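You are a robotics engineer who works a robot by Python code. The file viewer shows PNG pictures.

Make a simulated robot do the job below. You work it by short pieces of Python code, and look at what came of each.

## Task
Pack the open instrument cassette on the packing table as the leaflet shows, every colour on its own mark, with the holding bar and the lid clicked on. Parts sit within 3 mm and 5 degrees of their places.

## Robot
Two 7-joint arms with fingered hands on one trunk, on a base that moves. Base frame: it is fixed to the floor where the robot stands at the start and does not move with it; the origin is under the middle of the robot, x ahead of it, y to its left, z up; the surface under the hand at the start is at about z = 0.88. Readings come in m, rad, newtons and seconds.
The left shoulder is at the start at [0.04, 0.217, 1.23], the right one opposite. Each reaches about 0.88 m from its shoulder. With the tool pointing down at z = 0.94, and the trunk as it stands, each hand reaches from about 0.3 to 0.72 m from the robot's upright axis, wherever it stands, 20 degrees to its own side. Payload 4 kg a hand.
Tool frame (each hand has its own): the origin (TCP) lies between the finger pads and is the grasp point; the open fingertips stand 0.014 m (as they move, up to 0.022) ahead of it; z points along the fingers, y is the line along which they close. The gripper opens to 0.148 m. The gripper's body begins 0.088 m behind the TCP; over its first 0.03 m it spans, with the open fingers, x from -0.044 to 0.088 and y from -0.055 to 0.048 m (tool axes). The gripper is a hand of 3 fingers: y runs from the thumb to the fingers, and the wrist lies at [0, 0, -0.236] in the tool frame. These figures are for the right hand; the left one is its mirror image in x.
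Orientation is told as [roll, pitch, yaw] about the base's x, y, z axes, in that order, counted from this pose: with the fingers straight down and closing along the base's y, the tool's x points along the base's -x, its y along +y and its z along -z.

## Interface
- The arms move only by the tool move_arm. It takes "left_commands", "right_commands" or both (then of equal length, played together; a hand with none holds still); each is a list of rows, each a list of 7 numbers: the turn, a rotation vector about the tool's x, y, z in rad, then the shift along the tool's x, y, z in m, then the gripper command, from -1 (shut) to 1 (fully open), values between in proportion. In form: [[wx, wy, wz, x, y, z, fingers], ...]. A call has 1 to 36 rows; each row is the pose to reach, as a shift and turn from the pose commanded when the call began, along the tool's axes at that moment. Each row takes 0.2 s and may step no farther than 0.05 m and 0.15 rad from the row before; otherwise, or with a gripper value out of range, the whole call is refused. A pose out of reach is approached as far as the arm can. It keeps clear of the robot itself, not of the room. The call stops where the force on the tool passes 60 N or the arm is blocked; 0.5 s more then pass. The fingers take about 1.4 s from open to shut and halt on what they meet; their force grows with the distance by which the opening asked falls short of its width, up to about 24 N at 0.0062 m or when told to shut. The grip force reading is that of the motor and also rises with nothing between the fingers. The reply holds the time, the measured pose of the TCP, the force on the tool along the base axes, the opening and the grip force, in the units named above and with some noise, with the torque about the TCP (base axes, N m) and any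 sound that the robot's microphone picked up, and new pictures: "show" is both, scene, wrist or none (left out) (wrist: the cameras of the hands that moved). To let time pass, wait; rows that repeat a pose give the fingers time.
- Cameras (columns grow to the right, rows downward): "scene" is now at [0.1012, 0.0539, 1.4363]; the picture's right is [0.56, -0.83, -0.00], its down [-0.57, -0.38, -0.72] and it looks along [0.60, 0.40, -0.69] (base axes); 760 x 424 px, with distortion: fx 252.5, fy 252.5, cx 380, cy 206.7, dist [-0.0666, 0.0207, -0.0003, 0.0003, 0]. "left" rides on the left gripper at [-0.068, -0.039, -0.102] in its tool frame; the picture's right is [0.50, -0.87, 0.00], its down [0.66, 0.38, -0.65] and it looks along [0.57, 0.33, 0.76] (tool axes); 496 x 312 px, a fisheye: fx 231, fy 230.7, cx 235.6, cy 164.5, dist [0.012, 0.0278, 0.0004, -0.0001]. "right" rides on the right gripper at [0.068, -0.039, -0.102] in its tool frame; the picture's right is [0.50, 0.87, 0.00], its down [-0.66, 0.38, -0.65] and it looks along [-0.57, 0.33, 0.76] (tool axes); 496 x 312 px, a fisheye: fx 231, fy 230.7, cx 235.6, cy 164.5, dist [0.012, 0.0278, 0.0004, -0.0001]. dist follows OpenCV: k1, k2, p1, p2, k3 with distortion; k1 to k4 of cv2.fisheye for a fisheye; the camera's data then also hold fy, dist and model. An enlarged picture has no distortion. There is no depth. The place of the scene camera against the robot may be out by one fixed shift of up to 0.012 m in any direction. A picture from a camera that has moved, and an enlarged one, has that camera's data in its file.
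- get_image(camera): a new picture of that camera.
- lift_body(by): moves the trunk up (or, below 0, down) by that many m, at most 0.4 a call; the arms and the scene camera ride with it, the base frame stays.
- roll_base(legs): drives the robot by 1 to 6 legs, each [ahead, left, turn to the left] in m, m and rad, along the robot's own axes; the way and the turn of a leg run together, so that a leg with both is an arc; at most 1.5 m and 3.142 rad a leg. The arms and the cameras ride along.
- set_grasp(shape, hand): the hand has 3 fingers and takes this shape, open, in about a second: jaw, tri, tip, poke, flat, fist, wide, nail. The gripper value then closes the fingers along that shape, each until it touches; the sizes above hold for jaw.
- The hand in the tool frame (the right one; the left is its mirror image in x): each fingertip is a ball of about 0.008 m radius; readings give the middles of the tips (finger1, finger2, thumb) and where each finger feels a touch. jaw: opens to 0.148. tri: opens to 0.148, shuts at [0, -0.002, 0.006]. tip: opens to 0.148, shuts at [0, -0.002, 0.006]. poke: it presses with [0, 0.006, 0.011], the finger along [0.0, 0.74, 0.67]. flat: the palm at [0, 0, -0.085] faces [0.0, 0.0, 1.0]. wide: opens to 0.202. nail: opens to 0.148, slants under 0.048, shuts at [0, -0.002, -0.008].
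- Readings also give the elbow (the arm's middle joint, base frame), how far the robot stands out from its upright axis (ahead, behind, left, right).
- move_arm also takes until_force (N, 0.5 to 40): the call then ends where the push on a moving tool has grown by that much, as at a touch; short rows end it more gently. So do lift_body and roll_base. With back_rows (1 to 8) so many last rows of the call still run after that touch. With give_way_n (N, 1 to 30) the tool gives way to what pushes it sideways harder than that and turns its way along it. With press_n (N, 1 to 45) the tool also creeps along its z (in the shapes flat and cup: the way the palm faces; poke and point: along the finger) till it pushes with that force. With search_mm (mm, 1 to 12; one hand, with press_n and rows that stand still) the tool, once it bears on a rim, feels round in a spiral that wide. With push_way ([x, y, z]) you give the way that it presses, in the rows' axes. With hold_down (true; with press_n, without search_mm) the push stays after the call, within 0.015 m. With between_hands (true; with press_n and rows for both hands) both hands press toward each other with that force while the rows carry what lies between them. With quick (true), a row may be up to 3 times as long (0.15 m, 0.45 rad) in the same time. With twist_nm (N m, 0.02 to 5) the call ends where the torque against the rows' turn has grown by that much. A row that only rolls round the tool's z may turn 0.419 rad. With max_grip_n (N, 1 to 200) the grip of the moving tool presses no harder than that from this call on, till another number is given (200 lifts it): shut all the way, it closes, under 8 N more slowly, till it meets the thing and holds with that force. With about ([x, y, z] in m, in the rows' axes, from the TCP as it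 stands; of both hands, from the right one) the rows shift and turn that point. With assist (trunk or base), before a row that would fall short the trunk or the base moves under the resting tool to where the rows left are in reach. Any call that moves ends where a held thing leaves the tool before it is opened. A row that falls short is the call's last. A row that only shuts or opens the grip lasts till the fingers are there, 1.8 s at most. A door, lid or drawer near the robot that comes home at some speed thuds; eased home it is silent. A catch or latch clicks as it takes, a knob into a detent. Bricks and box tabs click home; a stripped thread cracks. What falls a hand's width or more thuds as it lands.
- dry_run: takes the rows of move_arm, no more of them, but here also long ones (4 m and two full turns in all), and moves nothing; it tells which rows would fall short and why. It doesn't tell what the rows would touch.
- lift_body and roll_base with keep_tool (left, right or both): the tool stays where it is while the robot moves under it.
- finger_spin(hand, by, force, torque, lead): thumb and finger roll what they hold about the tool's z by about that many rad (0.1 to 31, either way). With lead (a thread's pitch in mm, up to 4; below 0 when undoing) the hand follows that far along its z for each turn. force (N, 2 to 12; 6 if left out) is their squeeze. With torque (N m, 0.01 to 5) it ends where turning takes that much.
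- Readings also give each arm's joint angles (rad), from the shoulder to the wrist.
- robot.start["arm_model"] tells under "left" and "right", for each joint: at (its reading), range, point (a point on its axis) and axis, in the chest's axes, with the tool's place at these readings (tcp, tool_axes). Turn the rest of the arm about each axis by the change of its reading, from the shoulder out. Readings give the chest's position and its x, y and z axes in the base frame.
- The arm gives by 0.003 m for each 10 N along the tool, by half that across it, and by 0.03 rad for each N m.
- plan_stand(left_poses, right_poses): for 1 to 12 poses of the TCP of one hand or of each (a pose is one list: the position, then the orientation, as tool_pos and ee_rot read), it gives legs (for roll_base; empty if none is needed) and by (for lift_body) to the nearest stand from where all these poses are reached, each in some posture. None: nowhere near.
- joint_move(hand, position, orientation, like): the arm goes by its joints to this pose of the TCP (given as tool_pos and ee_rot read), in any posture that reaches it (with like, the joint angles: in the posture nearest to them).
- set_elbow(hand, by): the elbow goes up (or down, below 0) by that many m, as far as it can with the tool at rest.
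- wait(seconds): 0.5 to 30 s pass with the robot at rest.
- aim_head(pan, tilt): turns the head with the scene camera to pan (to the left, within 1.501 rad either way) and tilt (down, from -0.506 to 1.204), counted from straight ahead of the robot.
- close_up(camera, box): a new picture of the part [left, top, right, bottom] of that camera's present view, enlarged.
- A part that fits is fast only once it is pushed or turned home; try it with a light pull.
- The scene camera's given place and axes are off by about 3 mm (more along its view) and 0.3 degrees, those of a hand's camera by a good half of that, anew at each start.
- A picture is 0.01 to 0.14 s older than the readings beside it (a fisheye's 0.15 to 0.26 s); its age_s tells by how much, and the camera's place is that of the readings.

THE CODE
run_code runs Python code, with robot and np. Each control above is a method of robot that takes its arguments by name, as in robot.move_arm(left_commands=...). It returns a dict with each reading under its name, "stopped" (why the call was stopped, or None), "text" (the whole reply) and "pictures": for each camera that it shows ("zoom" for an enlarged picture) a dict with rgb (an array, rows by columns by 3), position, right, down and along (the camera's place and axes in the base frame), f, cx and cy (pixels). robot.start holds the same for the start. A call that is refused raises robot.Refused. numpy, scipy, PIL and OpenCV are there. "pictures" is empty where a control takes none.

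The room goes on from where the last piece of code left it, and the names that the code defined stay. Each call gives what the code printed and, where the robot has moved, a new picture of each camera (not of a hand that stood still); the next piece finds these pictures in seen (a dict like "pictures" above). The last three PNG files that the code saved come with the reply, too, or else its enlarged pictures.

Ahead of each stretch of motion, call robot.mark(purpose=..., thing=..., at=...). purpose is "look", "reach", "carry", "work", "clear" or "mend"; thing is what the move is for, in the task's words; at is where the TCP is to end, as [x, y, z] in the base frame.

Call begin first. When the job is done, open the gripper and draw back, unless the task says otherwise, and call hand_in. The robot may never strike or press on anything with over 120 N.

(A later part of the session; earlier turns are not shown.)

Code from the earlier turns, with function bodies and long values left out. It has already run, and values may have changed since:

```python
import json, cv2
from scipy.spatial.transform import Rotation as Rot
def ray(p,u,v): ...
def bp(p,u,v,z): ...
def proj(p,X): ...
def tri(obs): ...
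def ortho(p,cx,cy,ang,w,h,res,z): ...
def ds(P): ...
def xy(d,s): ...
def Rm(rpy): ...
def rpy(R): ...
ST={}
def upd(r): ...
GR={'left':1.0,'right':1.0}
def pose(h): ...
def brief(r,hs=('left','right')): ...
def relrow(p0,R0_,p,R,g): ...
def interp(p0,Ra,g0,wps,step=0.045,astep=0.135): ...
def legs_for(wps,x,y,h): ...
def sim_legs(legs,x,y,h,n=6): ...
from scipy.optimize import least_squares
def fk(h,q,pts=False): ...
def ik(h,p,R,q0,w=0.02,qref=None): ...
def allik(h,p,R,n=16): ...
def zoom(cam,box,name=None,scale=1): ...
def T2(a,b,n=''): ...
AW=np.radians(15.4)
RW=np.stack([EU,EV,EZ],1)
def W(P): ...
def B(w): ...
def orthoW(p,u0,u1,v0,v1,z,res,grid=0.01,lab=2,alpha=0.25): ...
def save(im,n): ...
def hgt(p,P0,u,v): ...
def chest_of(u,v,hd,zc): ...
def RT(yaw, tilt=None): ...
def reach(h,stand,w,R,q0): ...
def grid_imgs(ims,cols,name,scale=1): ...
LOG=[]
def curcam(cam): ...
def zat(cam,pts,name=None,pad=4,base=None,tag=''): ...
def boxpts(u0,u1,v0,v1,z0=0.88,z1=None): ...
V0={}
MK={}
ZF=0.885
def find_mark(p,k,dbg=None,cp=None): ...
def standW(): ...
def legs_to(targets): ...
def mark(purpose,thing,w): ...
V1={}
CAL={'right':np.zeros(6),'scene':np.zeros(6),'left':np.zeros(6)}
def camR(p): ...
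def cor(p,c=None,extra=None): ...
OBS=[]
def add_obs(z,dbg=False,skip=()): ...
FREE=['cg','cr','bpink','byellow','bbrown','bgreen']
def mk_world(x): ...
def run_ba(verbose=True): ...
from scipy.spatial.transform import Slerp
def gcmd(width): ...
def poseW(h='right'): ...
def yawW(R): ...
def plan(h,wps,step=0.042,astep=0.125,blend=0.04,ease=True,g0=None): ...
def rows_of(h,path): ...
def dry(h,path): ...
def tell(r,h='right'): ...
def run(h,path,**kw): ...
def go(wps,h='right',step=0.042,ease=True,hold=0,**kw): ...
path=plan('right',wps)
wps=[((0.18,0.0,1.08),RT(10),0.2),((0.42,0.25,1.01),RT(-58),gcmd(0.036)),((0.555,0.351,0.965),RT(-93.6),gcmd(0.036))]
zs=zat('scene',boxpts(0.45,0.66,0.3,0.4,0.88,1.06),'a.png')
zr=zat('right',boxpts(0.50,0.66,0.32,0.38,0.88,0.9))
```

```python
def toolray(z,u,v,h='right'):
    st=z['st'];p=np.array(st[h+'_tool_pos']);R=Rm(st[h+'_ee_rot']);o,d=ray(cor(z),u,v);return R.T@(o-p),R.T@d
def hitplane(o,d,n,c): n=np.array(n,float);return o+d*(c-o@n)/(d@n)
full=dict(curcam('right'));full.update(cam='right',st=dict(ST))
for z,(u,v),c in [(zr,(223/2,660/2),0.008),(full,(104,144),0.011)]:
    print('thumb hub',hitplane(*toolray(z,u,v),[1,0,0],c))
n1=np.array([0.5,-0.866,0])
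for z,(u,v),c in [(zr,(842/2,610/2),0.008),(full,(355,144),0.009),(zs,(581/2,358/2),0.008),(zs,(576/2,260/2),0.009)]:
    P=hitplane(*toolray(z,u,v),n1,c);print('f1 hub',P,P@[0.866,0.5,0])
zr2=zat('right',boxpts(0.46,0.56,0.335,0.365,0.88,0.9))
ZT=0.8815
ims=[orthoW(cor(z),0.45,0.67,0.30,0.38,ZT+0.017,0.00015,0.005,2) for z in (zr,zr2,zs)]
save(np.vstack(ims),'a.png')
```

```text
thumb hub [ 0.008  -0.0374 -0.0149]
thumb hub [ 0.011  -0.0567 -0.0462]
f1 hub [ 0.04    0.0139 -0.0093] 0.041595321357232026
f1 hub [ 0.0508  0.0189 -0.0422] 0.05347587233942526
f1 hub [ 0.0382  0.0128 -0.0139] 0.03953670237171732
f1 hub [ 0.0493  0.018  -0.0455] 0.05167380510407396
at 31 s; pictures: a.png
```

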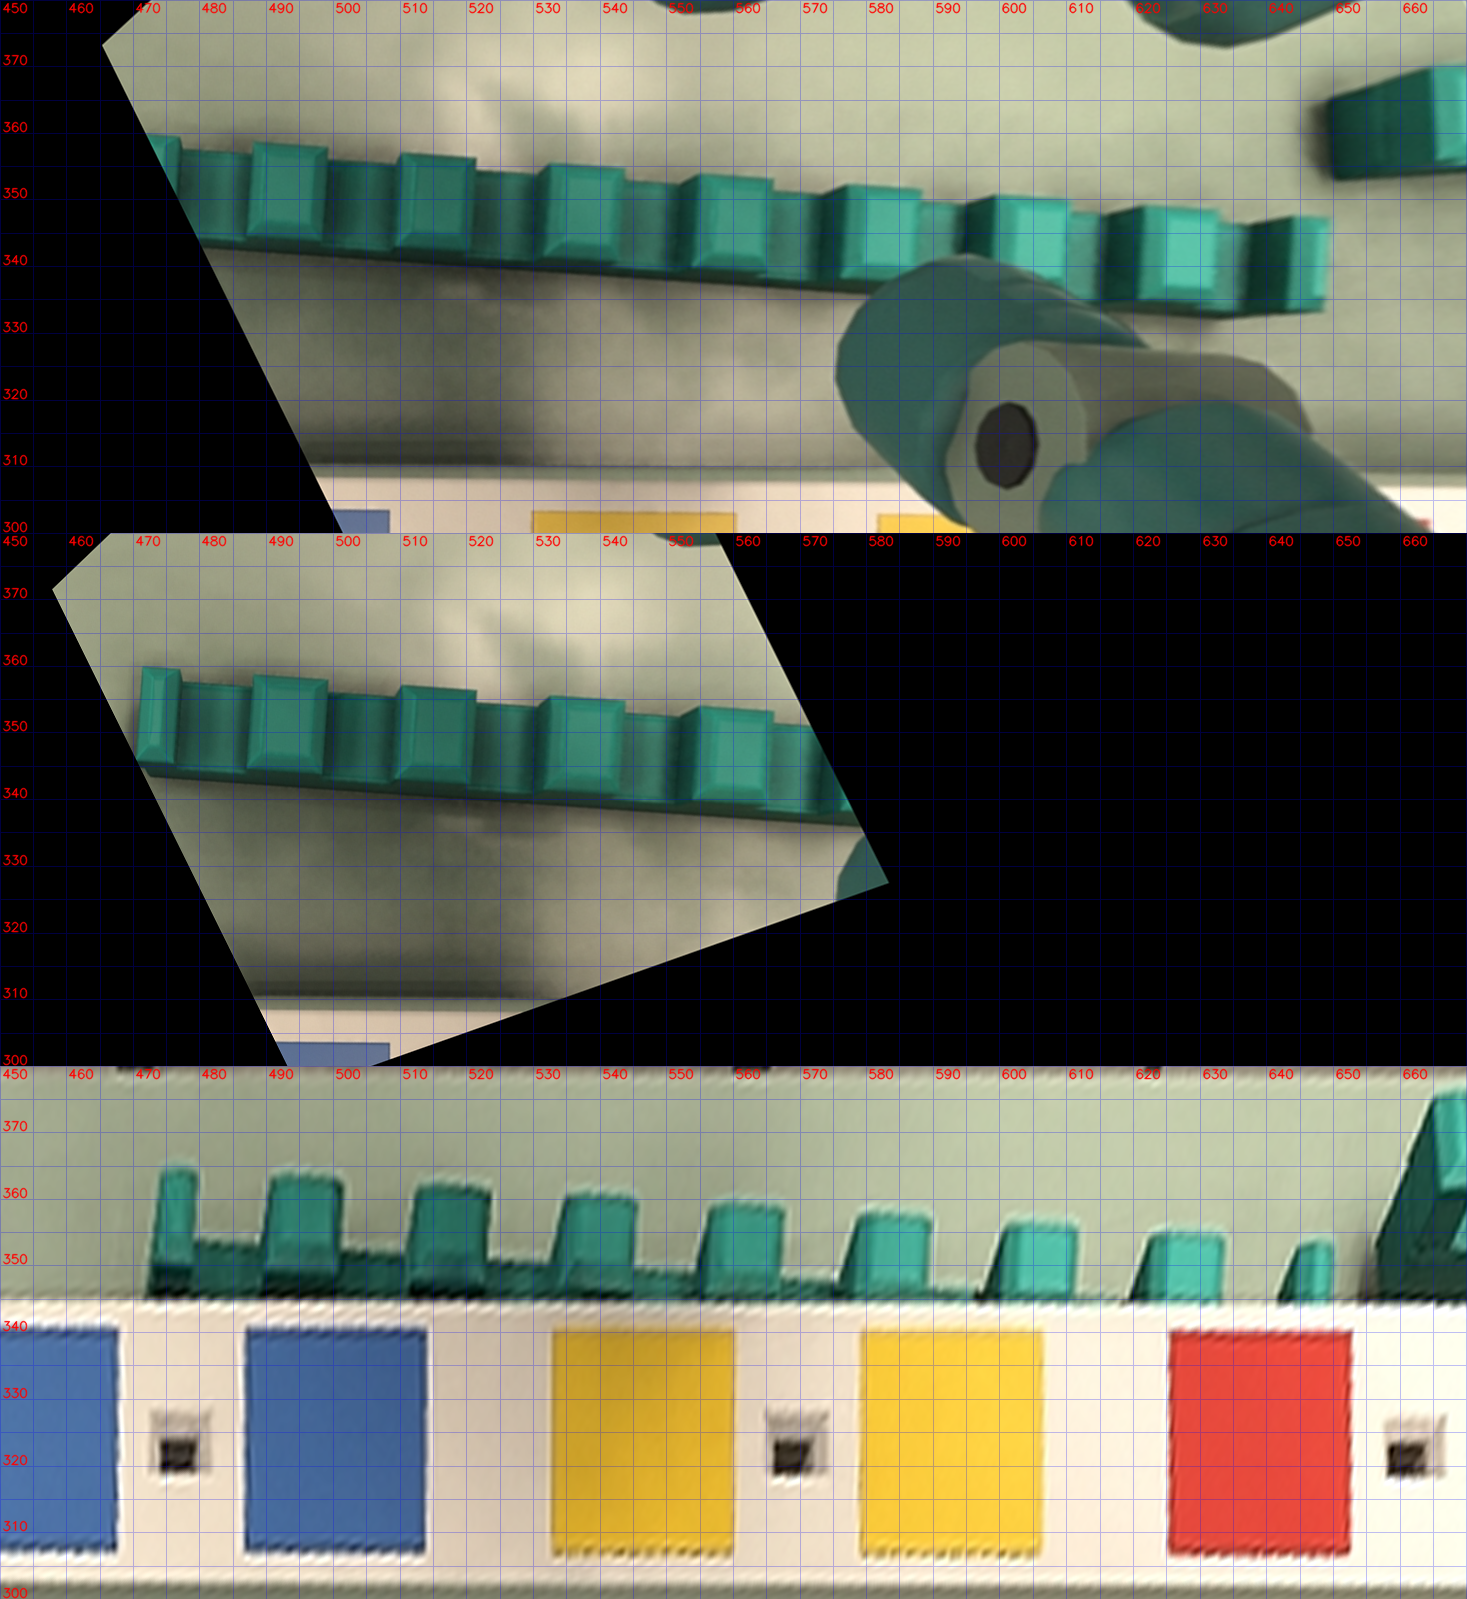

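```python
def rot2(a,v): a=np.radians(a);return np.array([np.cos(a)*v[0]-np.sin(a)*v[1],np.sin(a)*v[0]+np.cos(a)*v[1]])
def tipsW(h='right'):
    p,R=pose(h);return np.array([W(p+R@np.array(t)) for t in ST[h+'_fingertips']])
rc=np.array([0.5588,0.3466]);ra=-4.0
gp=rc+rot2(ra,[-0.022,-0.005])
R1=RT(ra-30,[-3,0,0])
r=go([((gp[0],gp[1]+0.0005,0.925),R1,gcmd(0.031))])
print(tipsW()*1000,ST['right_fingertips'])
zr=zat('right',boxpts(0.47,0.62,0.30,0.37,0.88,0.9))
save(cv2.resize(zr['rgb'],None,fx=2,fy=2,interpolation=cv2.INTER_CUBIC),'b.png')
save(orthoW(cor(zr),0.45,0.67,0.30,0.38,0.9008,0.00015,0.005,2),'a.png')
```

```text
t=33.3 stop=None W=[535.7 343.8 922.7] rpy=[ -1.38   2.52 -33.88] F=[ 0.2 -0.1 -1.2] T=[0.03 0.01 0.  ] w=0.0313 gf=0.1
   | right joints allow a turn about the tool's z of: [2.618, -3.491]
[[514.4205 333.6905 917.7941]
 [536.8948 366.9906 916.3279]
 [554.6824 330.8697 917.4495]] [[0.02, 0.0122, 0.0055], [-0.0202, 0.0121, 0.0052], [-0.0001, -0.0228, 0.0058]]
at 33 s; pictures: scene, right, b.png, a.png
```

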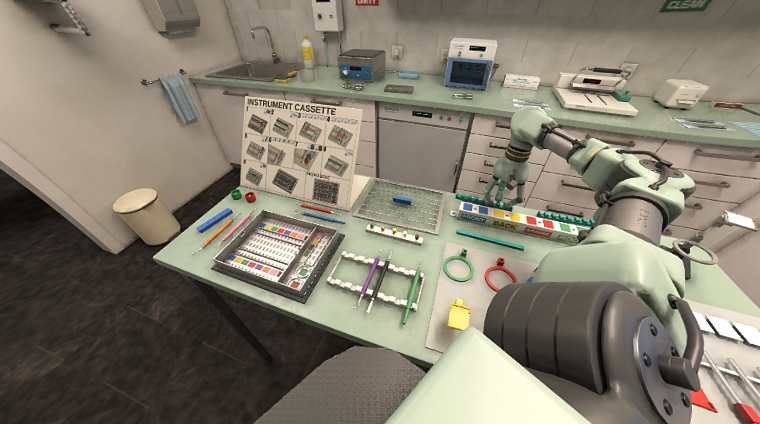

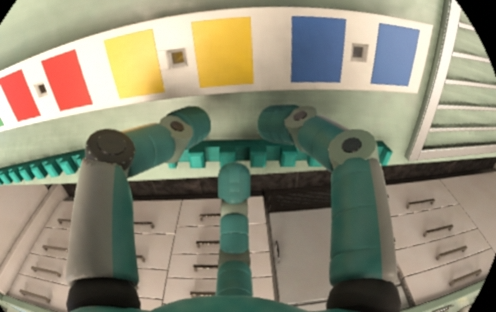

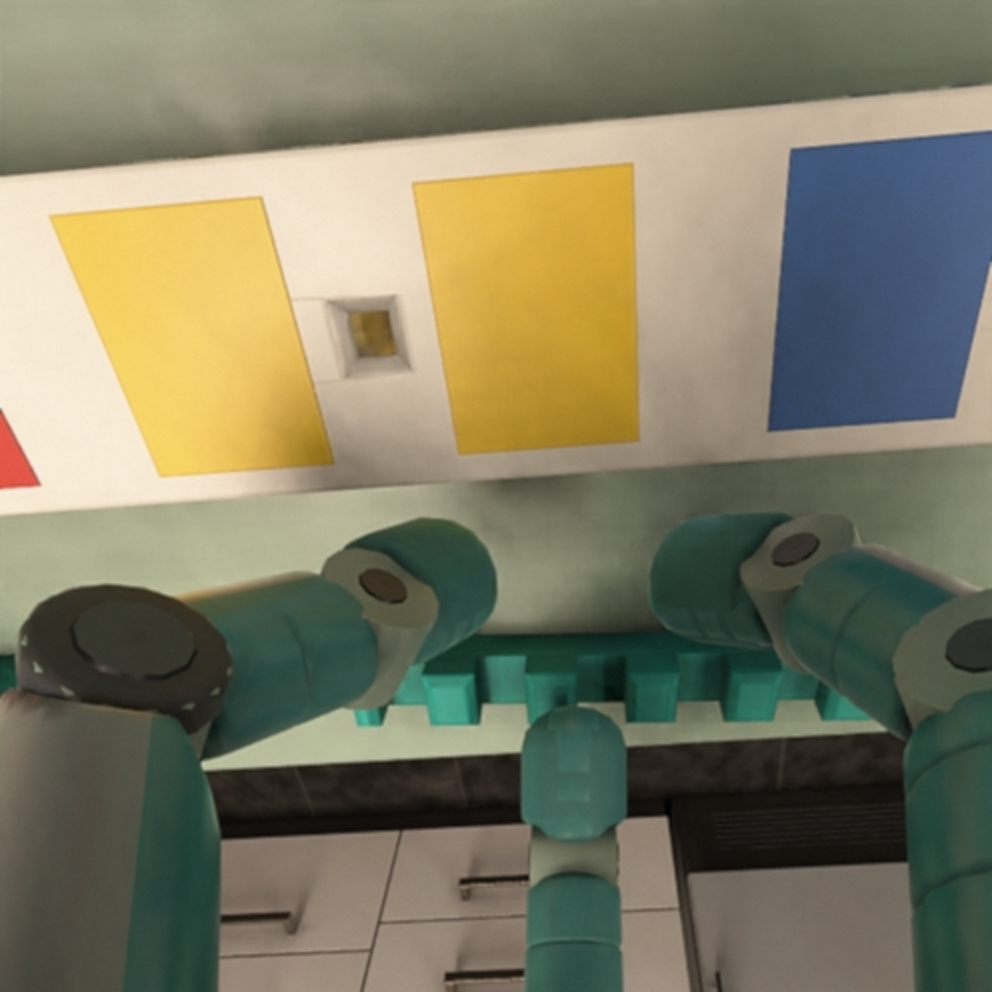

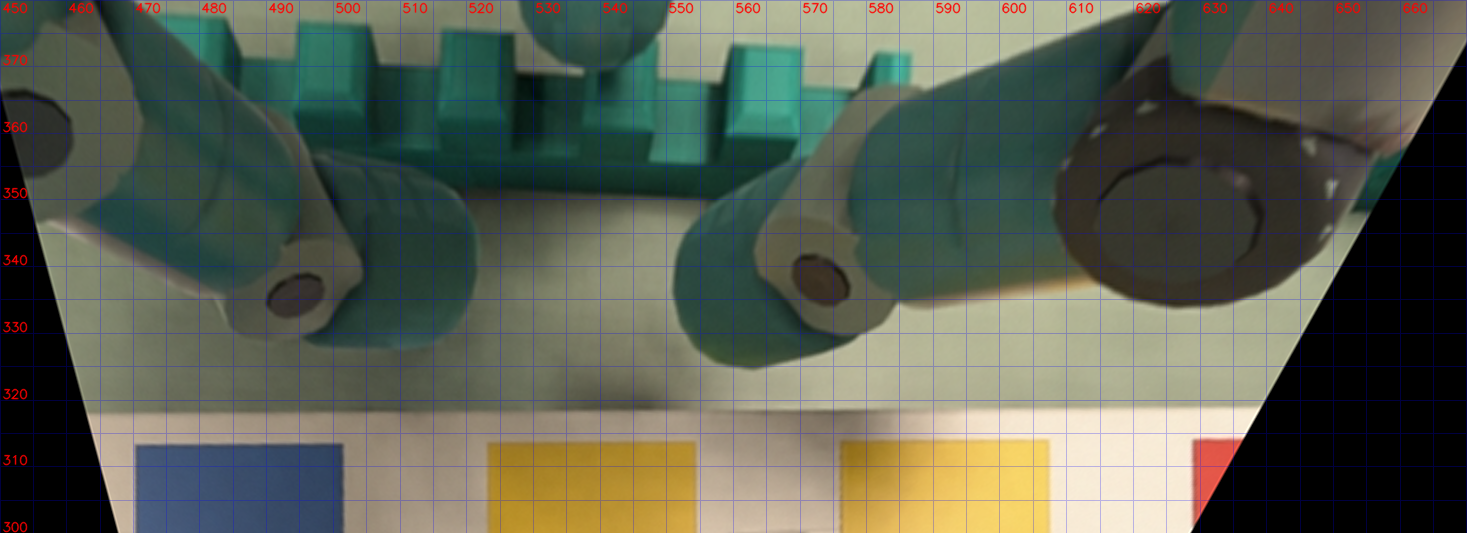

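```python
print(r['text'])
zs2=zat('scene',boxpts(0.38,0.68,0.3,0.4,0.88,0.98))
save(cv2.resize(zs2['rgb'],None,fx=2,fy=2,interpolation=cv2.INTER_CUBIC),'a.png')
zr2=zat('right',boxpts(0.40,0.60,0.35,0.39,0.88,0.9))
save(np.vstack([orthoW(cor(z),0.38,0.68,0.30,0.41,0.9008,0.0002,0.005,2) for z in (zs2,zr2)]),'b.png')
```

```text
time_s: 33.3
left_tool_pos: [1.494, 0.3245, 1.1724]
left_ee_rot: [0.001, 0.002, -1.797]
left_wrist_force: [-0.4, -0.4, -0.3]
left_wrist_torque: [0.01, 0.01, 0.0]
left_width: 0.1476
left_finger_force: 0.2
left_shape: jaw
left_fingertips: [[-0.071, 0.0411, 0.0063], [0.0716, 0.0404, 0.0065], [-0.0003, -0.082, 0.0062]]
left_joint angles: [-0.098, 2.173, 0.106, 1.642, -1.553, 1.84, -2.033]
left_elbow: [1.5682, 0.5989, 1.4055]
right_tool_pos: [0.3278, 0.7016, 0.9227]
right_ee_rot: [-0.024, 0.044, 2.819]
right_wrist_force: [0.1, 0.2, -1.2]
right_wrist_torque: [-0.02, 0.03, 0.0]
right_width: 0.0313
right_finger_force: 0.1
right_shape: jaw
right_fingertips: [[0.02, 0.0122, 0.0055], [-0.0202, 0.0121, 0.0052], [-0.0001, -0.0228, 0.0058]]
right_joint angles: [2.272, 1.717, -2.248, 1.257, 2.14, -1.943, 0.3]
right_elbow: [0.5132, 0.9023, 1.1675]
right joints allow a turn about the tool's z of: [2.618, -3.491]
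trunk travel left (down, up): [-0.37, 0.135]
robot x, y, heading: [1.0851, 0.7986, -1.798]
stands out: [0.467, 0.276, 0.59, 0.781]
chest position: [1.0831, 0.7976, 1.1997]
chest axes: [[-0.2254, -0.9743, -0.0022], [0.9743, -0.2254, 0.0008], [-0.0013, -0.002, 1.0]]
head pan, tilt: [-0.75, 0.721]
at 33 s; pictures: a.png, b.png
```

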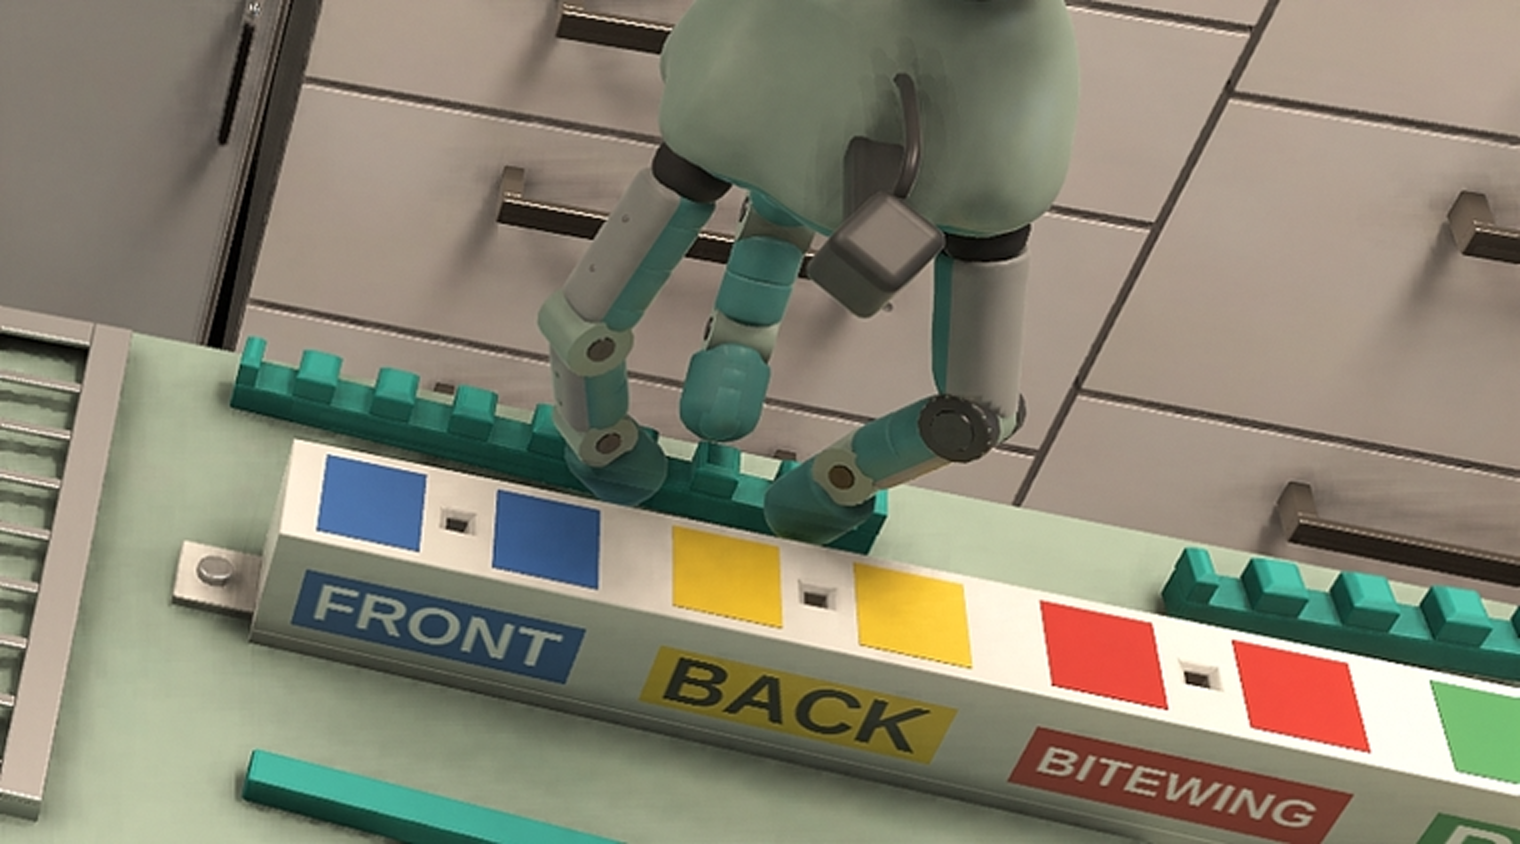

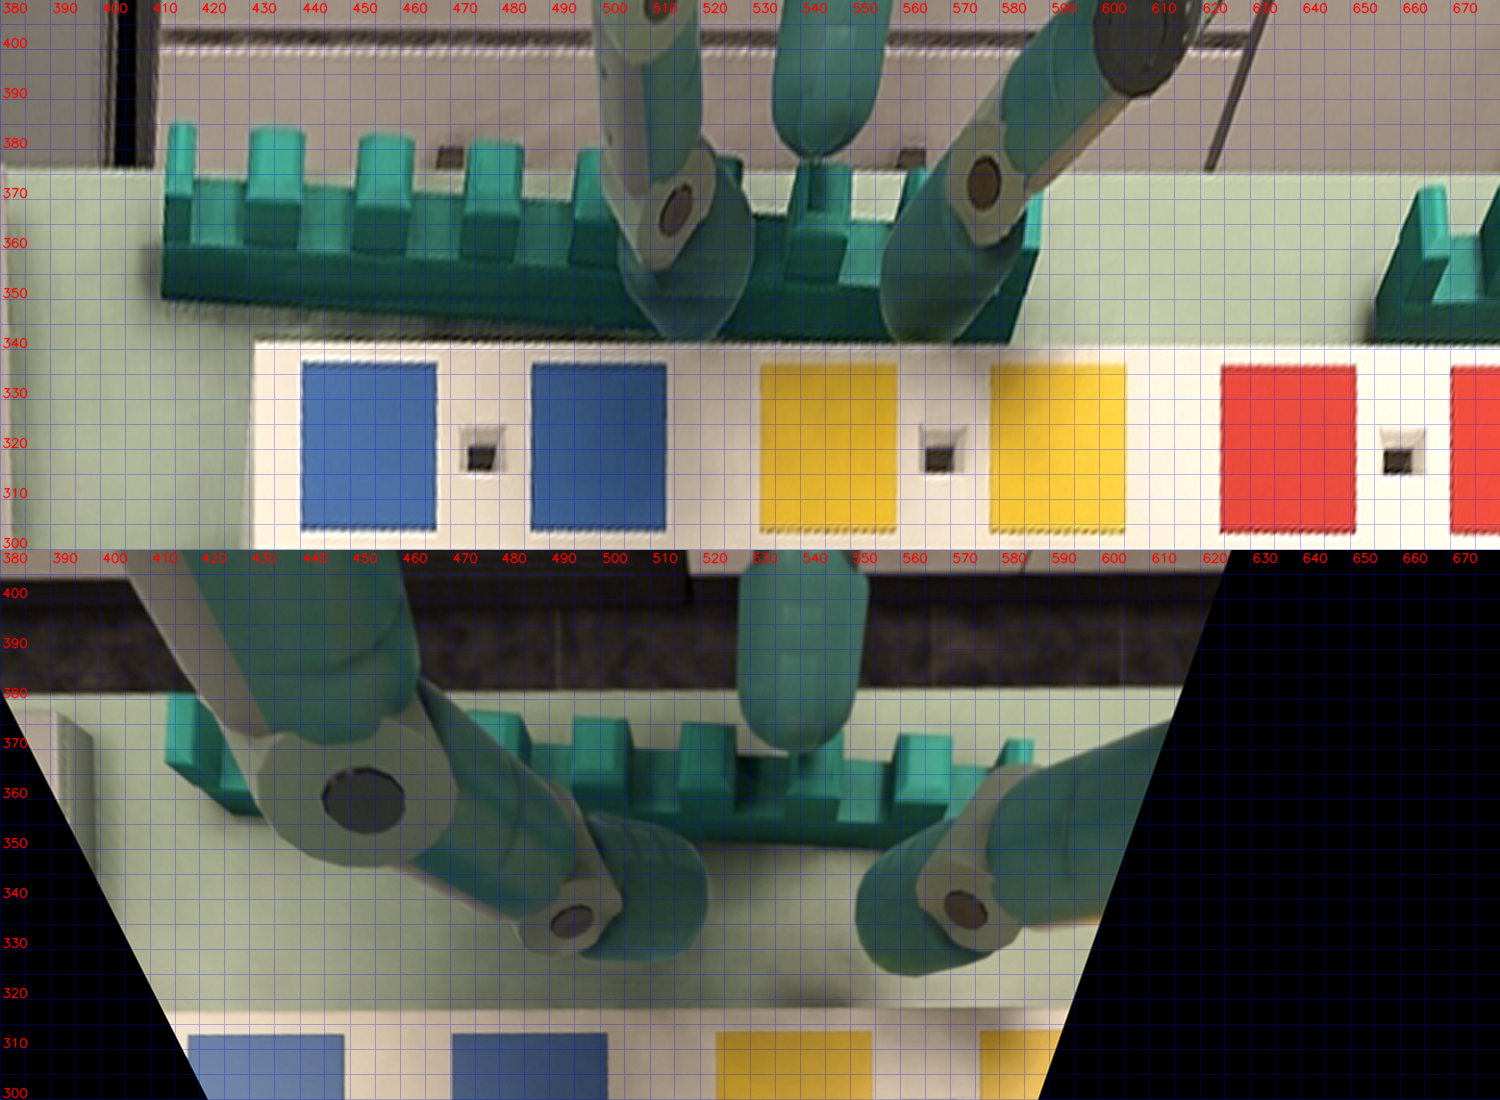

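```python
rc=np.array([0.498,0.3705]);ra=-3.2
gp=rc+rot2(ra,[0,-0.005])
mark('reach','first rail',(gp[0],gp[1],0.899))
R1=RT(ra-30)
r=go([((gp[0],gp[1],0.922),R1,gcmd(0.036))],step=0.02)
print(tipsW()*1000)
def box_edges(c,sz,ang):
    E=[];h=np.array(sz)/2
    cs=[np.array([sx*h[0],sy*h[1],sz_*h[2]]) for sx in(-1,1) for sy in(-1,1) for sz_ in(-1,1)]
    Rz=ang if isinstance(ang,np.ndarray) else Rot.from_euler('z',ang,degrees=True).as_matrix()
    for i in range(8):
        for j in range(i+1,8):
            if bin(i^j).count('1')==1: E.append((np.array(c)+Rz@cs[i],np.array(c)+Rz@cs[j]))
    return E
def rail_edges(c,ang,z0):
    E=box_edges([c[0],c[1],z0+0.0045],[0.176,0.014,0.009],ang)
    for k in range(-3,4):
        q=np.array(c[:2])+rot2(ang,[0.022*k,0]);E+=box_edges([q[0],q[1],z0+0.0128],[0.0115,0.014,0.0076],ang)
    return E
def draw(z,E,scale=2,col=(255,0,0),raw=False,im=None):
    q=z if raw else cor(z)
    if im is None: im=cv2.resize(z['rgb'],None,fx=scale,fy=scale,interpolation=cv2.INTER_CUBIC)
    for a,b in E:
        P=B(np.linspace(a,b,8))
        if ((P-q['position'])@q['along']).min()<0.01: continue
        uv=(proj(q,P)+0.5)*scale-0.5
        cv2.polylines(im,[np.round(uv*16).astype(np.int32)],False,col,1,cv2.LINE_AA,4)
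    return im
zr=zat('right',boxpts(0.45,0.55,0.35,0.39,0.88,0.9))
save(draw(zr,rail_edges(rc,ra,0.8825),2.5),'a.png')
```

```text
t=34.6 stop=None W=[497.7 363.1 924.5] rpy=[ -0.23  -0.06 -33.37] F=[0.6 0.3 0.2] T=[-0.04  0.02  0.  ] w=0.0346 gf=0.0
   | right joints allow a turn about the tool's z of: [2.618, -3.142]
[[475.5177 351.9145 918.429 ]
 [498.944  388.2134 918.4706]
 [518.5751 349.6609 918.6995]]
at 35 s; pictures: scene, right, a.png
```

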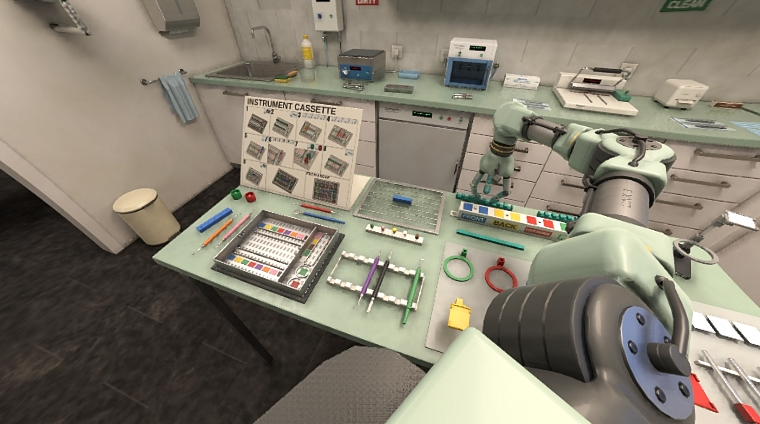

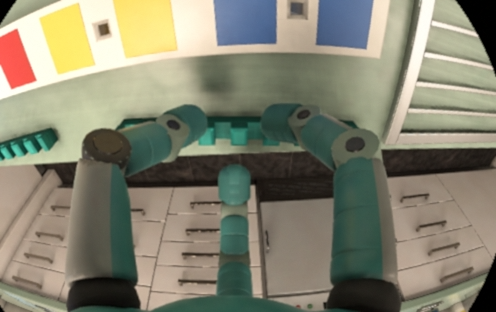

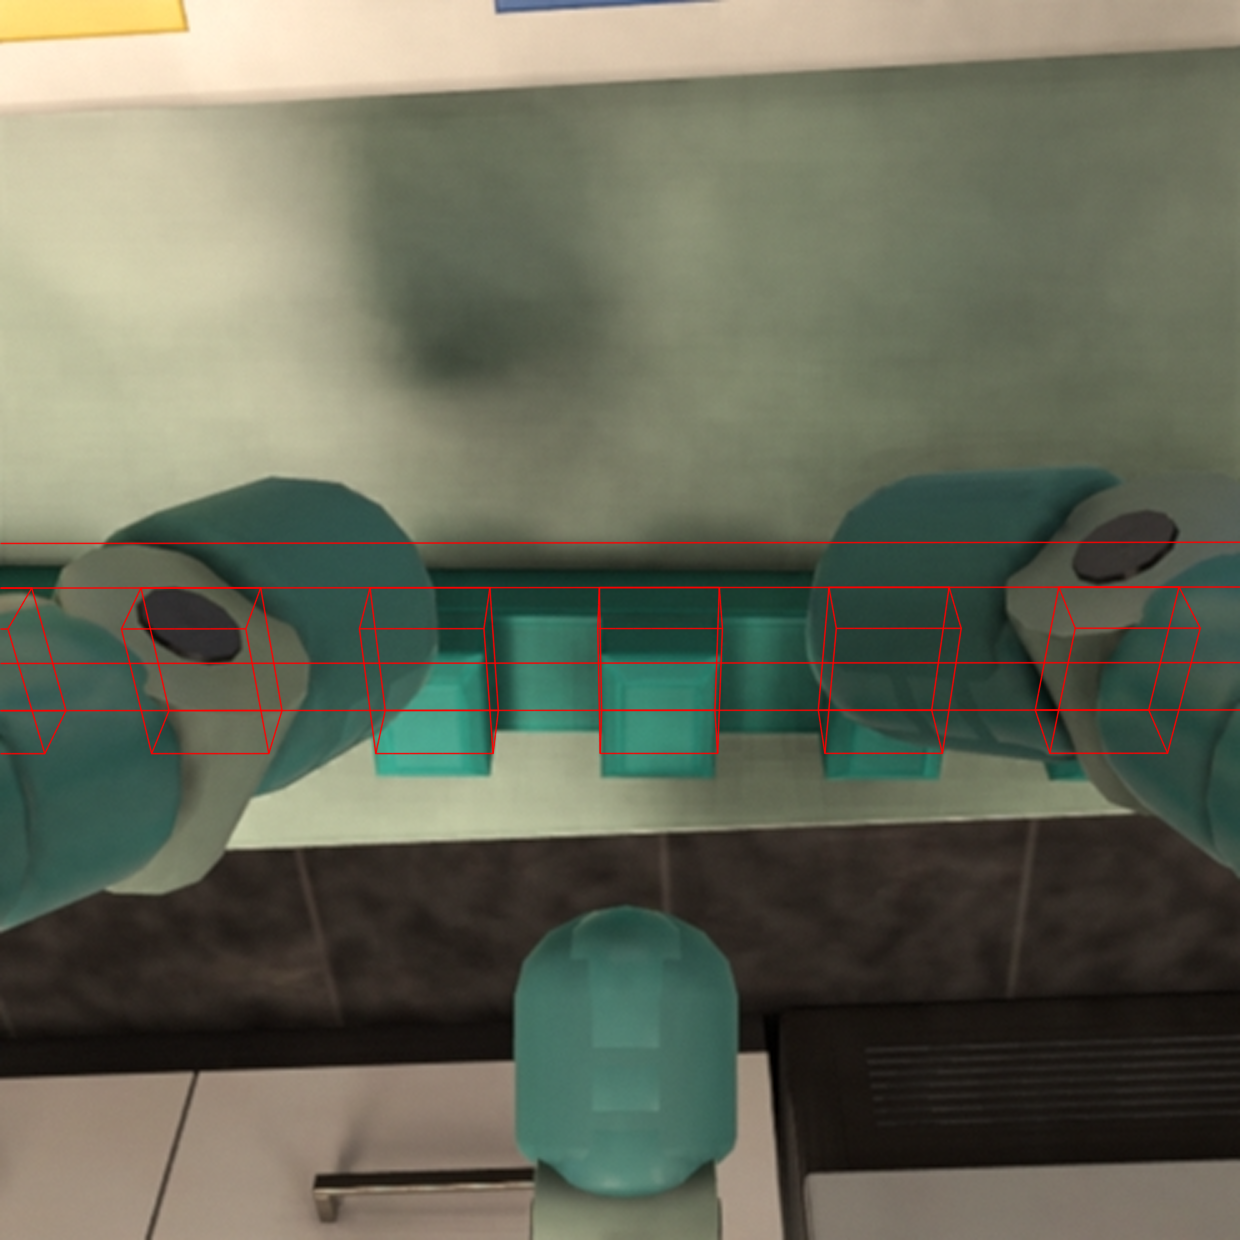

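```python
# nominal camera mount from the start readings
def mount_from(st,p,h):
    R=Rm(st[h+'_ee_rot']);return R.T@(np.array(p['position'])-np.array(st[h+'_tool_pos'])),R.T@camR(p)
ms=[mount_from(robot.start,robot.start['pictures']['right'],'right')]+[mount_from(z['st'],z,'right') for z in LOG if z['cam']=='right']
for m in ms: print(m[0],Rot.from_matrix(ms[0][1].T@m[1]).as_rotvec())
print(W(seen['right']['position']),W(zr['position']),W(curcam('right')['position']))
r=upd(robot.wait(seconds=0.5));tell(r);print(W(curcam('right')['position']))
```

```text
[ 0.0692 -0.0393 -0.1037] [0. 0. 0.]
[ 0.066  -0.0408 -0.1028] [-0.0013  0.0005  0.0029]
[ 0.066  -0.0408 -0.1028] [-0.0013  0.0005  0.0029]
[ 0.066  -0.0408 -0.1028] [-0.0013  0.0005  0.0029]
[ 0.066  -0.0408 -0.1028] [-0.0013  0.0005  0.0029]
[ 0.066  -0.0408 -0.1028] [-0.0013  0.0005  0.0029]
[ 0.066  -0.0408 -0.1028] [-0.0013  0.0005  0.0029]
[ 0.0659 -0.04   -0.1021] [-0.0012  0.0031  0.0014]
[ 0.068  -0.038  -0.1025] [-0.0026 -0.0005  0.0046]
[ 0.068  -0.038  -0.1025] [-0.0026 -0.0005  0.0046]
[ 0.0683 -0.0384 -0.1032] [-0.0033  0.0008  0.0019]
[ 0.0683 -0.0384 -0.1032] [-0.0033  0.0008  0.0019]
[ 0.0653 -0.0394 -0.103 ] [-0.0001  0.0017  0.0016]
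[0.4943 0.287  1.0276] [0.4943 0.287  1.0276] [0.4943 0.287  1.0276]
t=35.1 stop=None W=[497.6 363.1 924.6] rpy=[ -0.11  -0.06 -33.37] F=[-0.1 -0.2 -0.4] T=[-0.01 -0.02  0.04] w=0.0346 gf=0.0
   | right_mean force: [0.07, -0.14, -0.3]
[0.4943 0.287  1.0277]
at 35 s; pictures: scene
```

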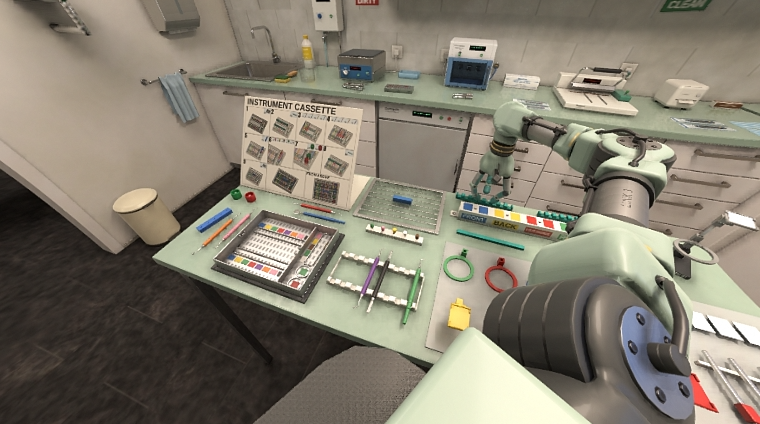

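```python
MT=np.array([0.068,-0.039,-0.102])
MR=Rot.from_matrix(np.array([m[1] for m in ms])).mean().as_matrix()
def from_tcp(z):
    st=z['st'];R=Rm(st['right_ee_rot']);q=dict(z);q['position']=np.array(st['right_tool_pos'])+R@MT;M=R@MR
    q['right'],q['down'],q['along']=M[:,0],M[:,1],M[:,2];return q
print(MR)
zB=zat('right',boxpts(0.48,0.56,0.27,0.31,0.925))
rv=[z for z in LOG if z['cam']=='right' and z['t']>30]
def blob(p,u,v,z,m=0.025):
    im=orthoW(p,u-m,u+m,v-m,v+m,z,0.0001,grid=0);lab=cv2.cvtColor(im,cv2.COLOR_RGB2LAB).astype(float)
    mask=(lab[...,2]>160).astype(np.uint8);n,L=cv2.connectedComponents(mask);l=L[250,250]
    if l==0: return None
    ys,xs=np.nonzero(L==l);return np.array([u-m+(xs.mean()+.5)*1e-4,v+m-(ys.mean()+.5)*1e-4,np.sqrt(12*xs.var())*1e-4,np.sqrt(12*ys.var())*1e-4])*1000
for z in (rv[0],rv[2],zB):
    print(z['t'],'given',blob(z,0.538,0.289,0.924),'tcp',blob(from_tcp(z),0.538,0.289,0.924))
for z in (V0['cas','right'],V1['cas','right']):
    q=from_tcp(z)
    for k in('nyellow','forange','cg'): find_mark(q,k,True)
```

```text
[[ 0.4989 -0.656  -0.5664]
 [ 0.8667  0.3774  0.3263]
 [-0.0003 -0.6536  0.7568]]
30.6 given [535.5077 290.214   26.0633  31.7873] tcp [535.1826 289.2984  25.9573  31.6727]
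33.3 given [536.5782 289.9081  25.617   31.4772] tcp [537.1226 289.395   25.3118  31.0978]
35.1 given [537.5048 289.8049  26.0271  31.9235] tcp [535.2205 287.7746  25.7426  31.5907]
nyellow [-91.1747 -63.3171 885.    ] 18.4 13.6 True
forange [ -2.6551  61.08   885.    ] 18.5 13.6 True
cg [ 88.7171 -38.7553 885.    ] 17.7 17.8 True
nyellow [-86.3535 -60.1816 885.    ] 18.5 13.6 True
forange [  2.7806  63.7667 885.    ] 18.7 13.9 True
cg [ 93.8436 -36.752  885.    ] 17.7 17.9 True
at 35 s; pictures: 100_zoom.png
```

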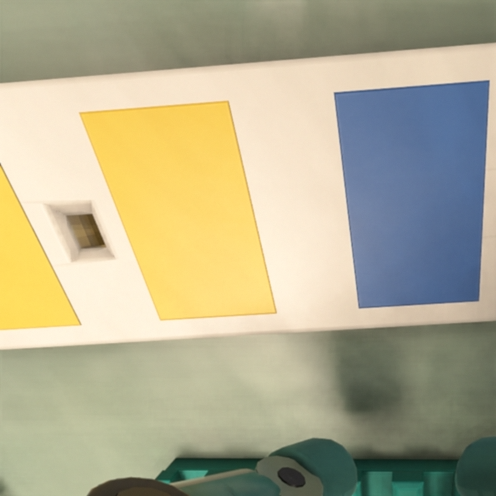

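```python
def shut(h='right',n=None,g=-1.0,**kw):
    if n: kw['max_grip_n']=n
    r=upd(robot.move_arm(**{h+'_commands':[[0,0,0,0,0,0,g]]},**kw));GR[h]=g;tell(r,h);print('   tips',ST[h+'_fingertips']);return r
r=go([((0.4957,0.3663,0.915),R1,None),((0.4957,0.3663,0.8985),R1,None)],step=0.01,until_force=4)
if not r['stopped']:
    r=shut(n=12);print(r['text'])
    zr=zat('right',boxpts(0.45,0.55,0.35,0.39,0.88,0.9))
    save(draw(from_tcp(zr),rail_edges((0.496,0.3713),ra,0.8825),2.5,raw=True),'a.png')
```

```text
t=37.0 stop=None W=[496.3 367.1 897.2] rpy=[ -0.23  -0.06 -33.37] F=[-0.   0.3  0.7] T=[-0.01  0.   -0.01] w=0.0346 gf=0.0
   | right joints allow a turn about the tool's z of: [2.793, -3.142]
t=38.4 stop=None W=[496.5 366.9 897.5] rpy=[ -0.23  -0.06 -33.48] F=[ 0.  -0.2  1.6] T=[ 0.02 -0.04  0.01] w=0.0122 gf=6.9
   | right_mean force: [0.3, 0.37, 0.21]
   | right_touch: [-, [-0.0118, 0.0089, 0.0073], [-0.0052, -0.0072, 0.0076]]
   | right joints allow a turn about the tool's z of: [2.793, -3.142]
   tips [[0.0152, 0.0091, 0.0062], [-0.0178, 0.0121, 0.0065], [0.0003, -0.0103, 0.0061]]
time_s: 38.4
left_tool_pos: [1.4933, 0.3242, 1.1729]
left_ee_rot: [0.001, 0.002, -1.797]
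left_wrist_force: [0.3, 0.2, 1.1]
left_mean force: [-0.09, 0.12, 0.16]
left_wrist_torque: [-0.01, -0.01, -0.03]
left_width: 0.1476
left_finger_force: 0.1
left_shape: jaw
left_fingertips: [[-0.071, 0.0411, 0.0063], [0.0716, 0.0404, 0.0065], [-0.0003, -0.082, 0.0062]]
left_joint angles: [-0.094, 2.175, 0.105, 1.642, -1.553, 1.841, -2.035]
left_elbow: [1.5695, 0.599, 1.4037]
right_tool_pos: [0.3159, 0.6576, 0.8975]
right_ee_rot: [-0.004, -0.001, 2.826]
right_wrist_force: [0.2, 0.1, 1.6]
right_mean force: [0.3, 0.37, 0.21]
right_wrist_torque: [0.03, 0.03, 0.01]
right_width: 0.0122
right_finger_force: 6.9
right_shape: jaw
right_fingertips: [[0.0152, 0.0091, 0.0062], [-0.0178, 0.0121, 0.0065], [0.0003, -0.0103, 0.0061]]
right_touch: [-, [-0.0118, 0.0089, 0.0073], [-0.0052, -0.0072, 0.0076]]
right_joint angles: [2.042, 1.553, -2.295, 1.161, 2.157, -1.606, 0.155]
right_elbow: [0.5019, 0.8594, 1.1946]
right joints allow a turn about the tool's z of: [2.793, -3.142]
trunk travel left (down, up): [-0.37, 0.135]
robot x, y, heading: [1.0851, 0.7986, -1.798]
stands out: [0.467, 0.276, 0.59, 0.777]
chest position: [1.0833, 0.7976, 1.1987]
chest axes: [[-0.2254, -0.9743, -0.0024], [0.9743, -0.2254, 0.0006], [-0.0011, -0.0022, 1.0]]
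head pan, tilt: [-0.75, 0.721]
at 38 s; pictures: scene, right, a.png
```

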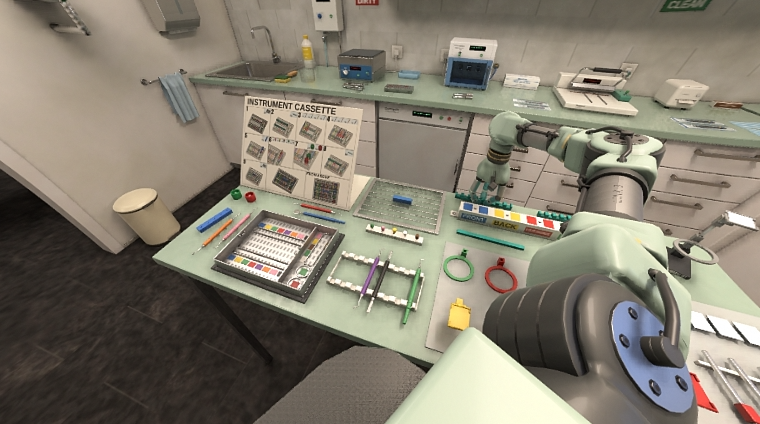

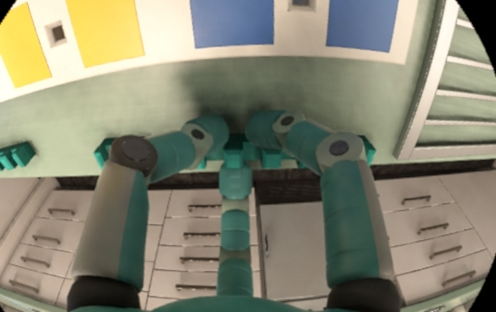

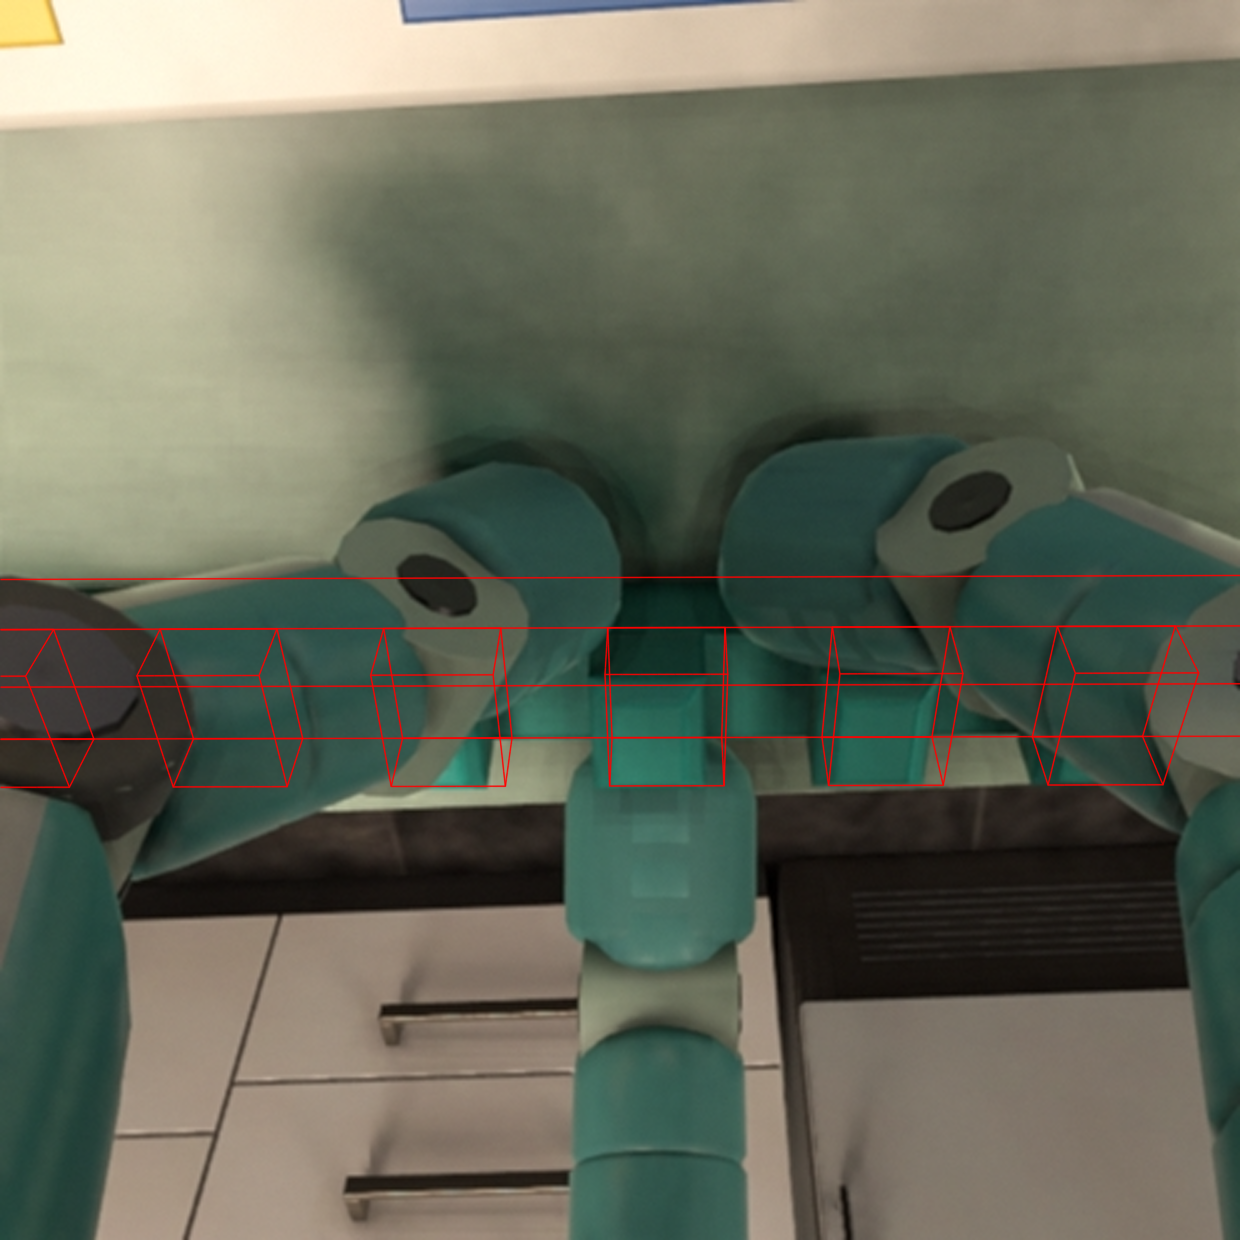

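```python
rv=[z for z in LOG if z['cam']=='right' and z['t']>30]
print([(z['t'],z['age_s']) for z in rv])
a=orthoW(rv[4],0.475,0.545,0.29,0.37,0.924,0.0001,0.005,2);b=orthoW(rv[5],0.475,0.545,0.29,0.37,0.924,0.0001,0.005,2)
save(np.hstack([a,b]),'a.png')
zC=zat('right',boxpts(0.48,0.56,0.27,0.31,0.925))
print('given',blob(zC,0.538,0.289,0.924),'tcp',blob(from_tcp(zC),0.538,0.289,0.924),mount_from(zC['st'],zC,'right')[0])
```

```text
[(30.6, 0.235), (30.6, 0.235), (33.3, 0.212), (33.3, 0.212), (34.6, 0.235), (35.1, 0.214), (38.4, 0.233)]
given [537.2256 290.1777  25.877   31.6475] tcp [535.4417 288.0269  25.4802  31.1948] [ 0.0657 -0.0387 -0.1031]
at 38 s; pictures: a.png
```

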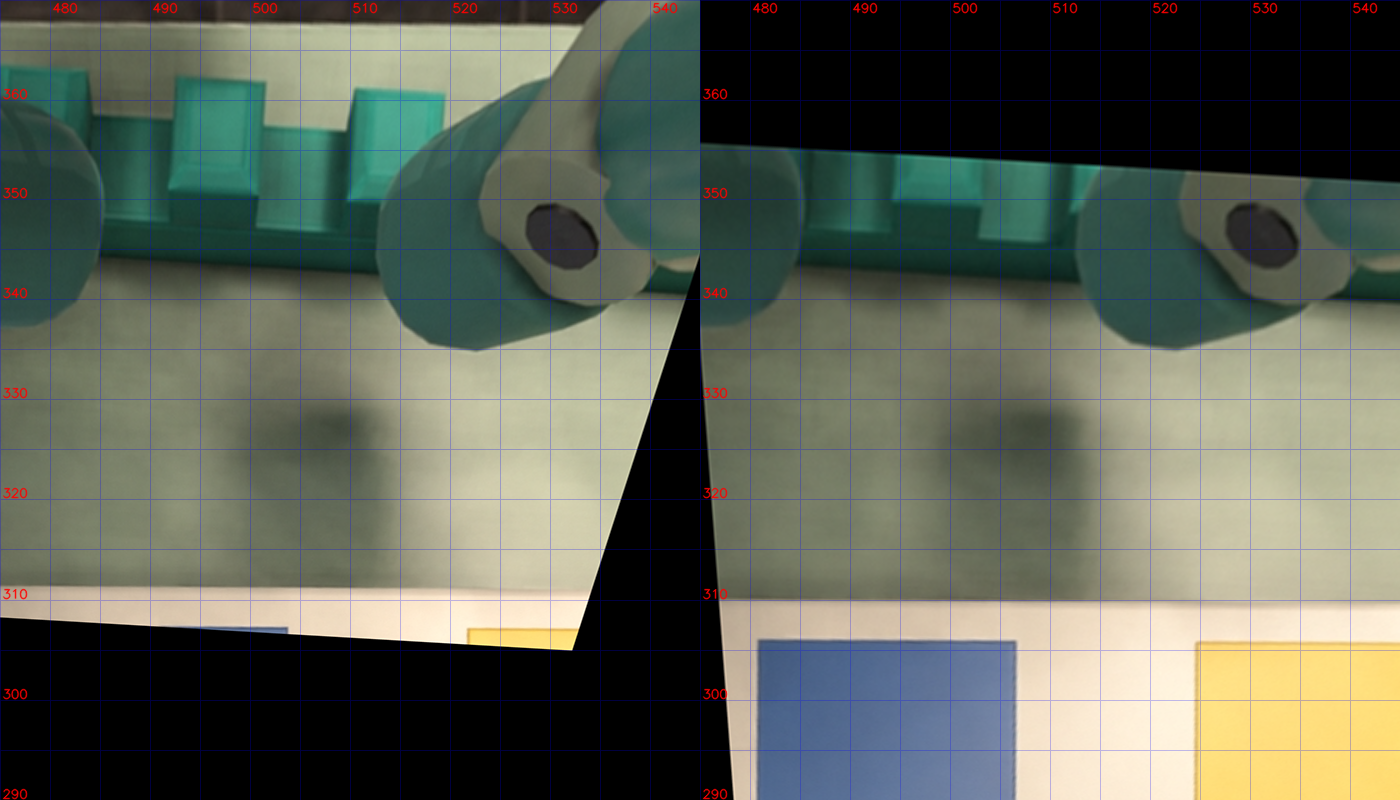

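```python
mark('carry','first rail',(-0.034,0.034,0.902))
R2=RT(-30.2)
wps=[((0.4965,0.367,0.915),None,None,0.012),((0.4965,0.367,0.965),None,None,0.03),((0.33,0.17,0.985),R2,None),((0.03,0.04,0.965),R2,None),((-0.034,0.034,0.945),R2,None,0.03)]
path=plan('right',wps);dry('right',path)
r=run('right',path+[path[-1]]*2);print(ST['right_fingertips'],ST['right_joint angles'])
zr=zat('right',boxpts(-0.12,0.06,-0.07,0.07,0.885))
save(cv2.resize(zr['rgb'],None,fx=2.5,fy=2.5,interpolation=cv2.INTER_CUBIC),'a.png')
zs=zat('scene',boxpts(-0.125,0.125,-0.095,0.095,0.885,0.95))
save(cv2.resize(zs['rgb'],None,fx=2,fy=2,interpolation=cv2.INTER_CUBIC),'b.png')
print(mount_from(zr['st'],zr,'right')[0])
```

```text
22 rows; every row is in reach
right 
t=44.6 stop=None W=[-31.6  33.5 946. ] rpy=[  0.06  -0.06 -29.93] F=[ 0.2 -0.1 -0.5] T=[-0.02 -0.03  0.  ] w=0.0127 gf=8.4
   | right_mean force: [-0.01, 0.08, -0.6]
   | right_touch: [[0.0038, 0.0062, 0.0052], [-0.0122, 0.0066, 0.0061], [-0.0035, -0.0053, 0.0065]]
   | right joints allow a turn about the tool's z of: [2.094, -4.538]
[[0.0099, 0.0054, 0.0046], [-0.0158, 0.0097, 0.0047], [0.0004, -0.009, 0.0049]] [1.702, 0.389, -1.897, 1.145, 2.286, -1.637, 1.23]
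[ 0.0672 -0.0385 -0.1031]
at 45 s; pictures: scene, right, a.png, b.png
```

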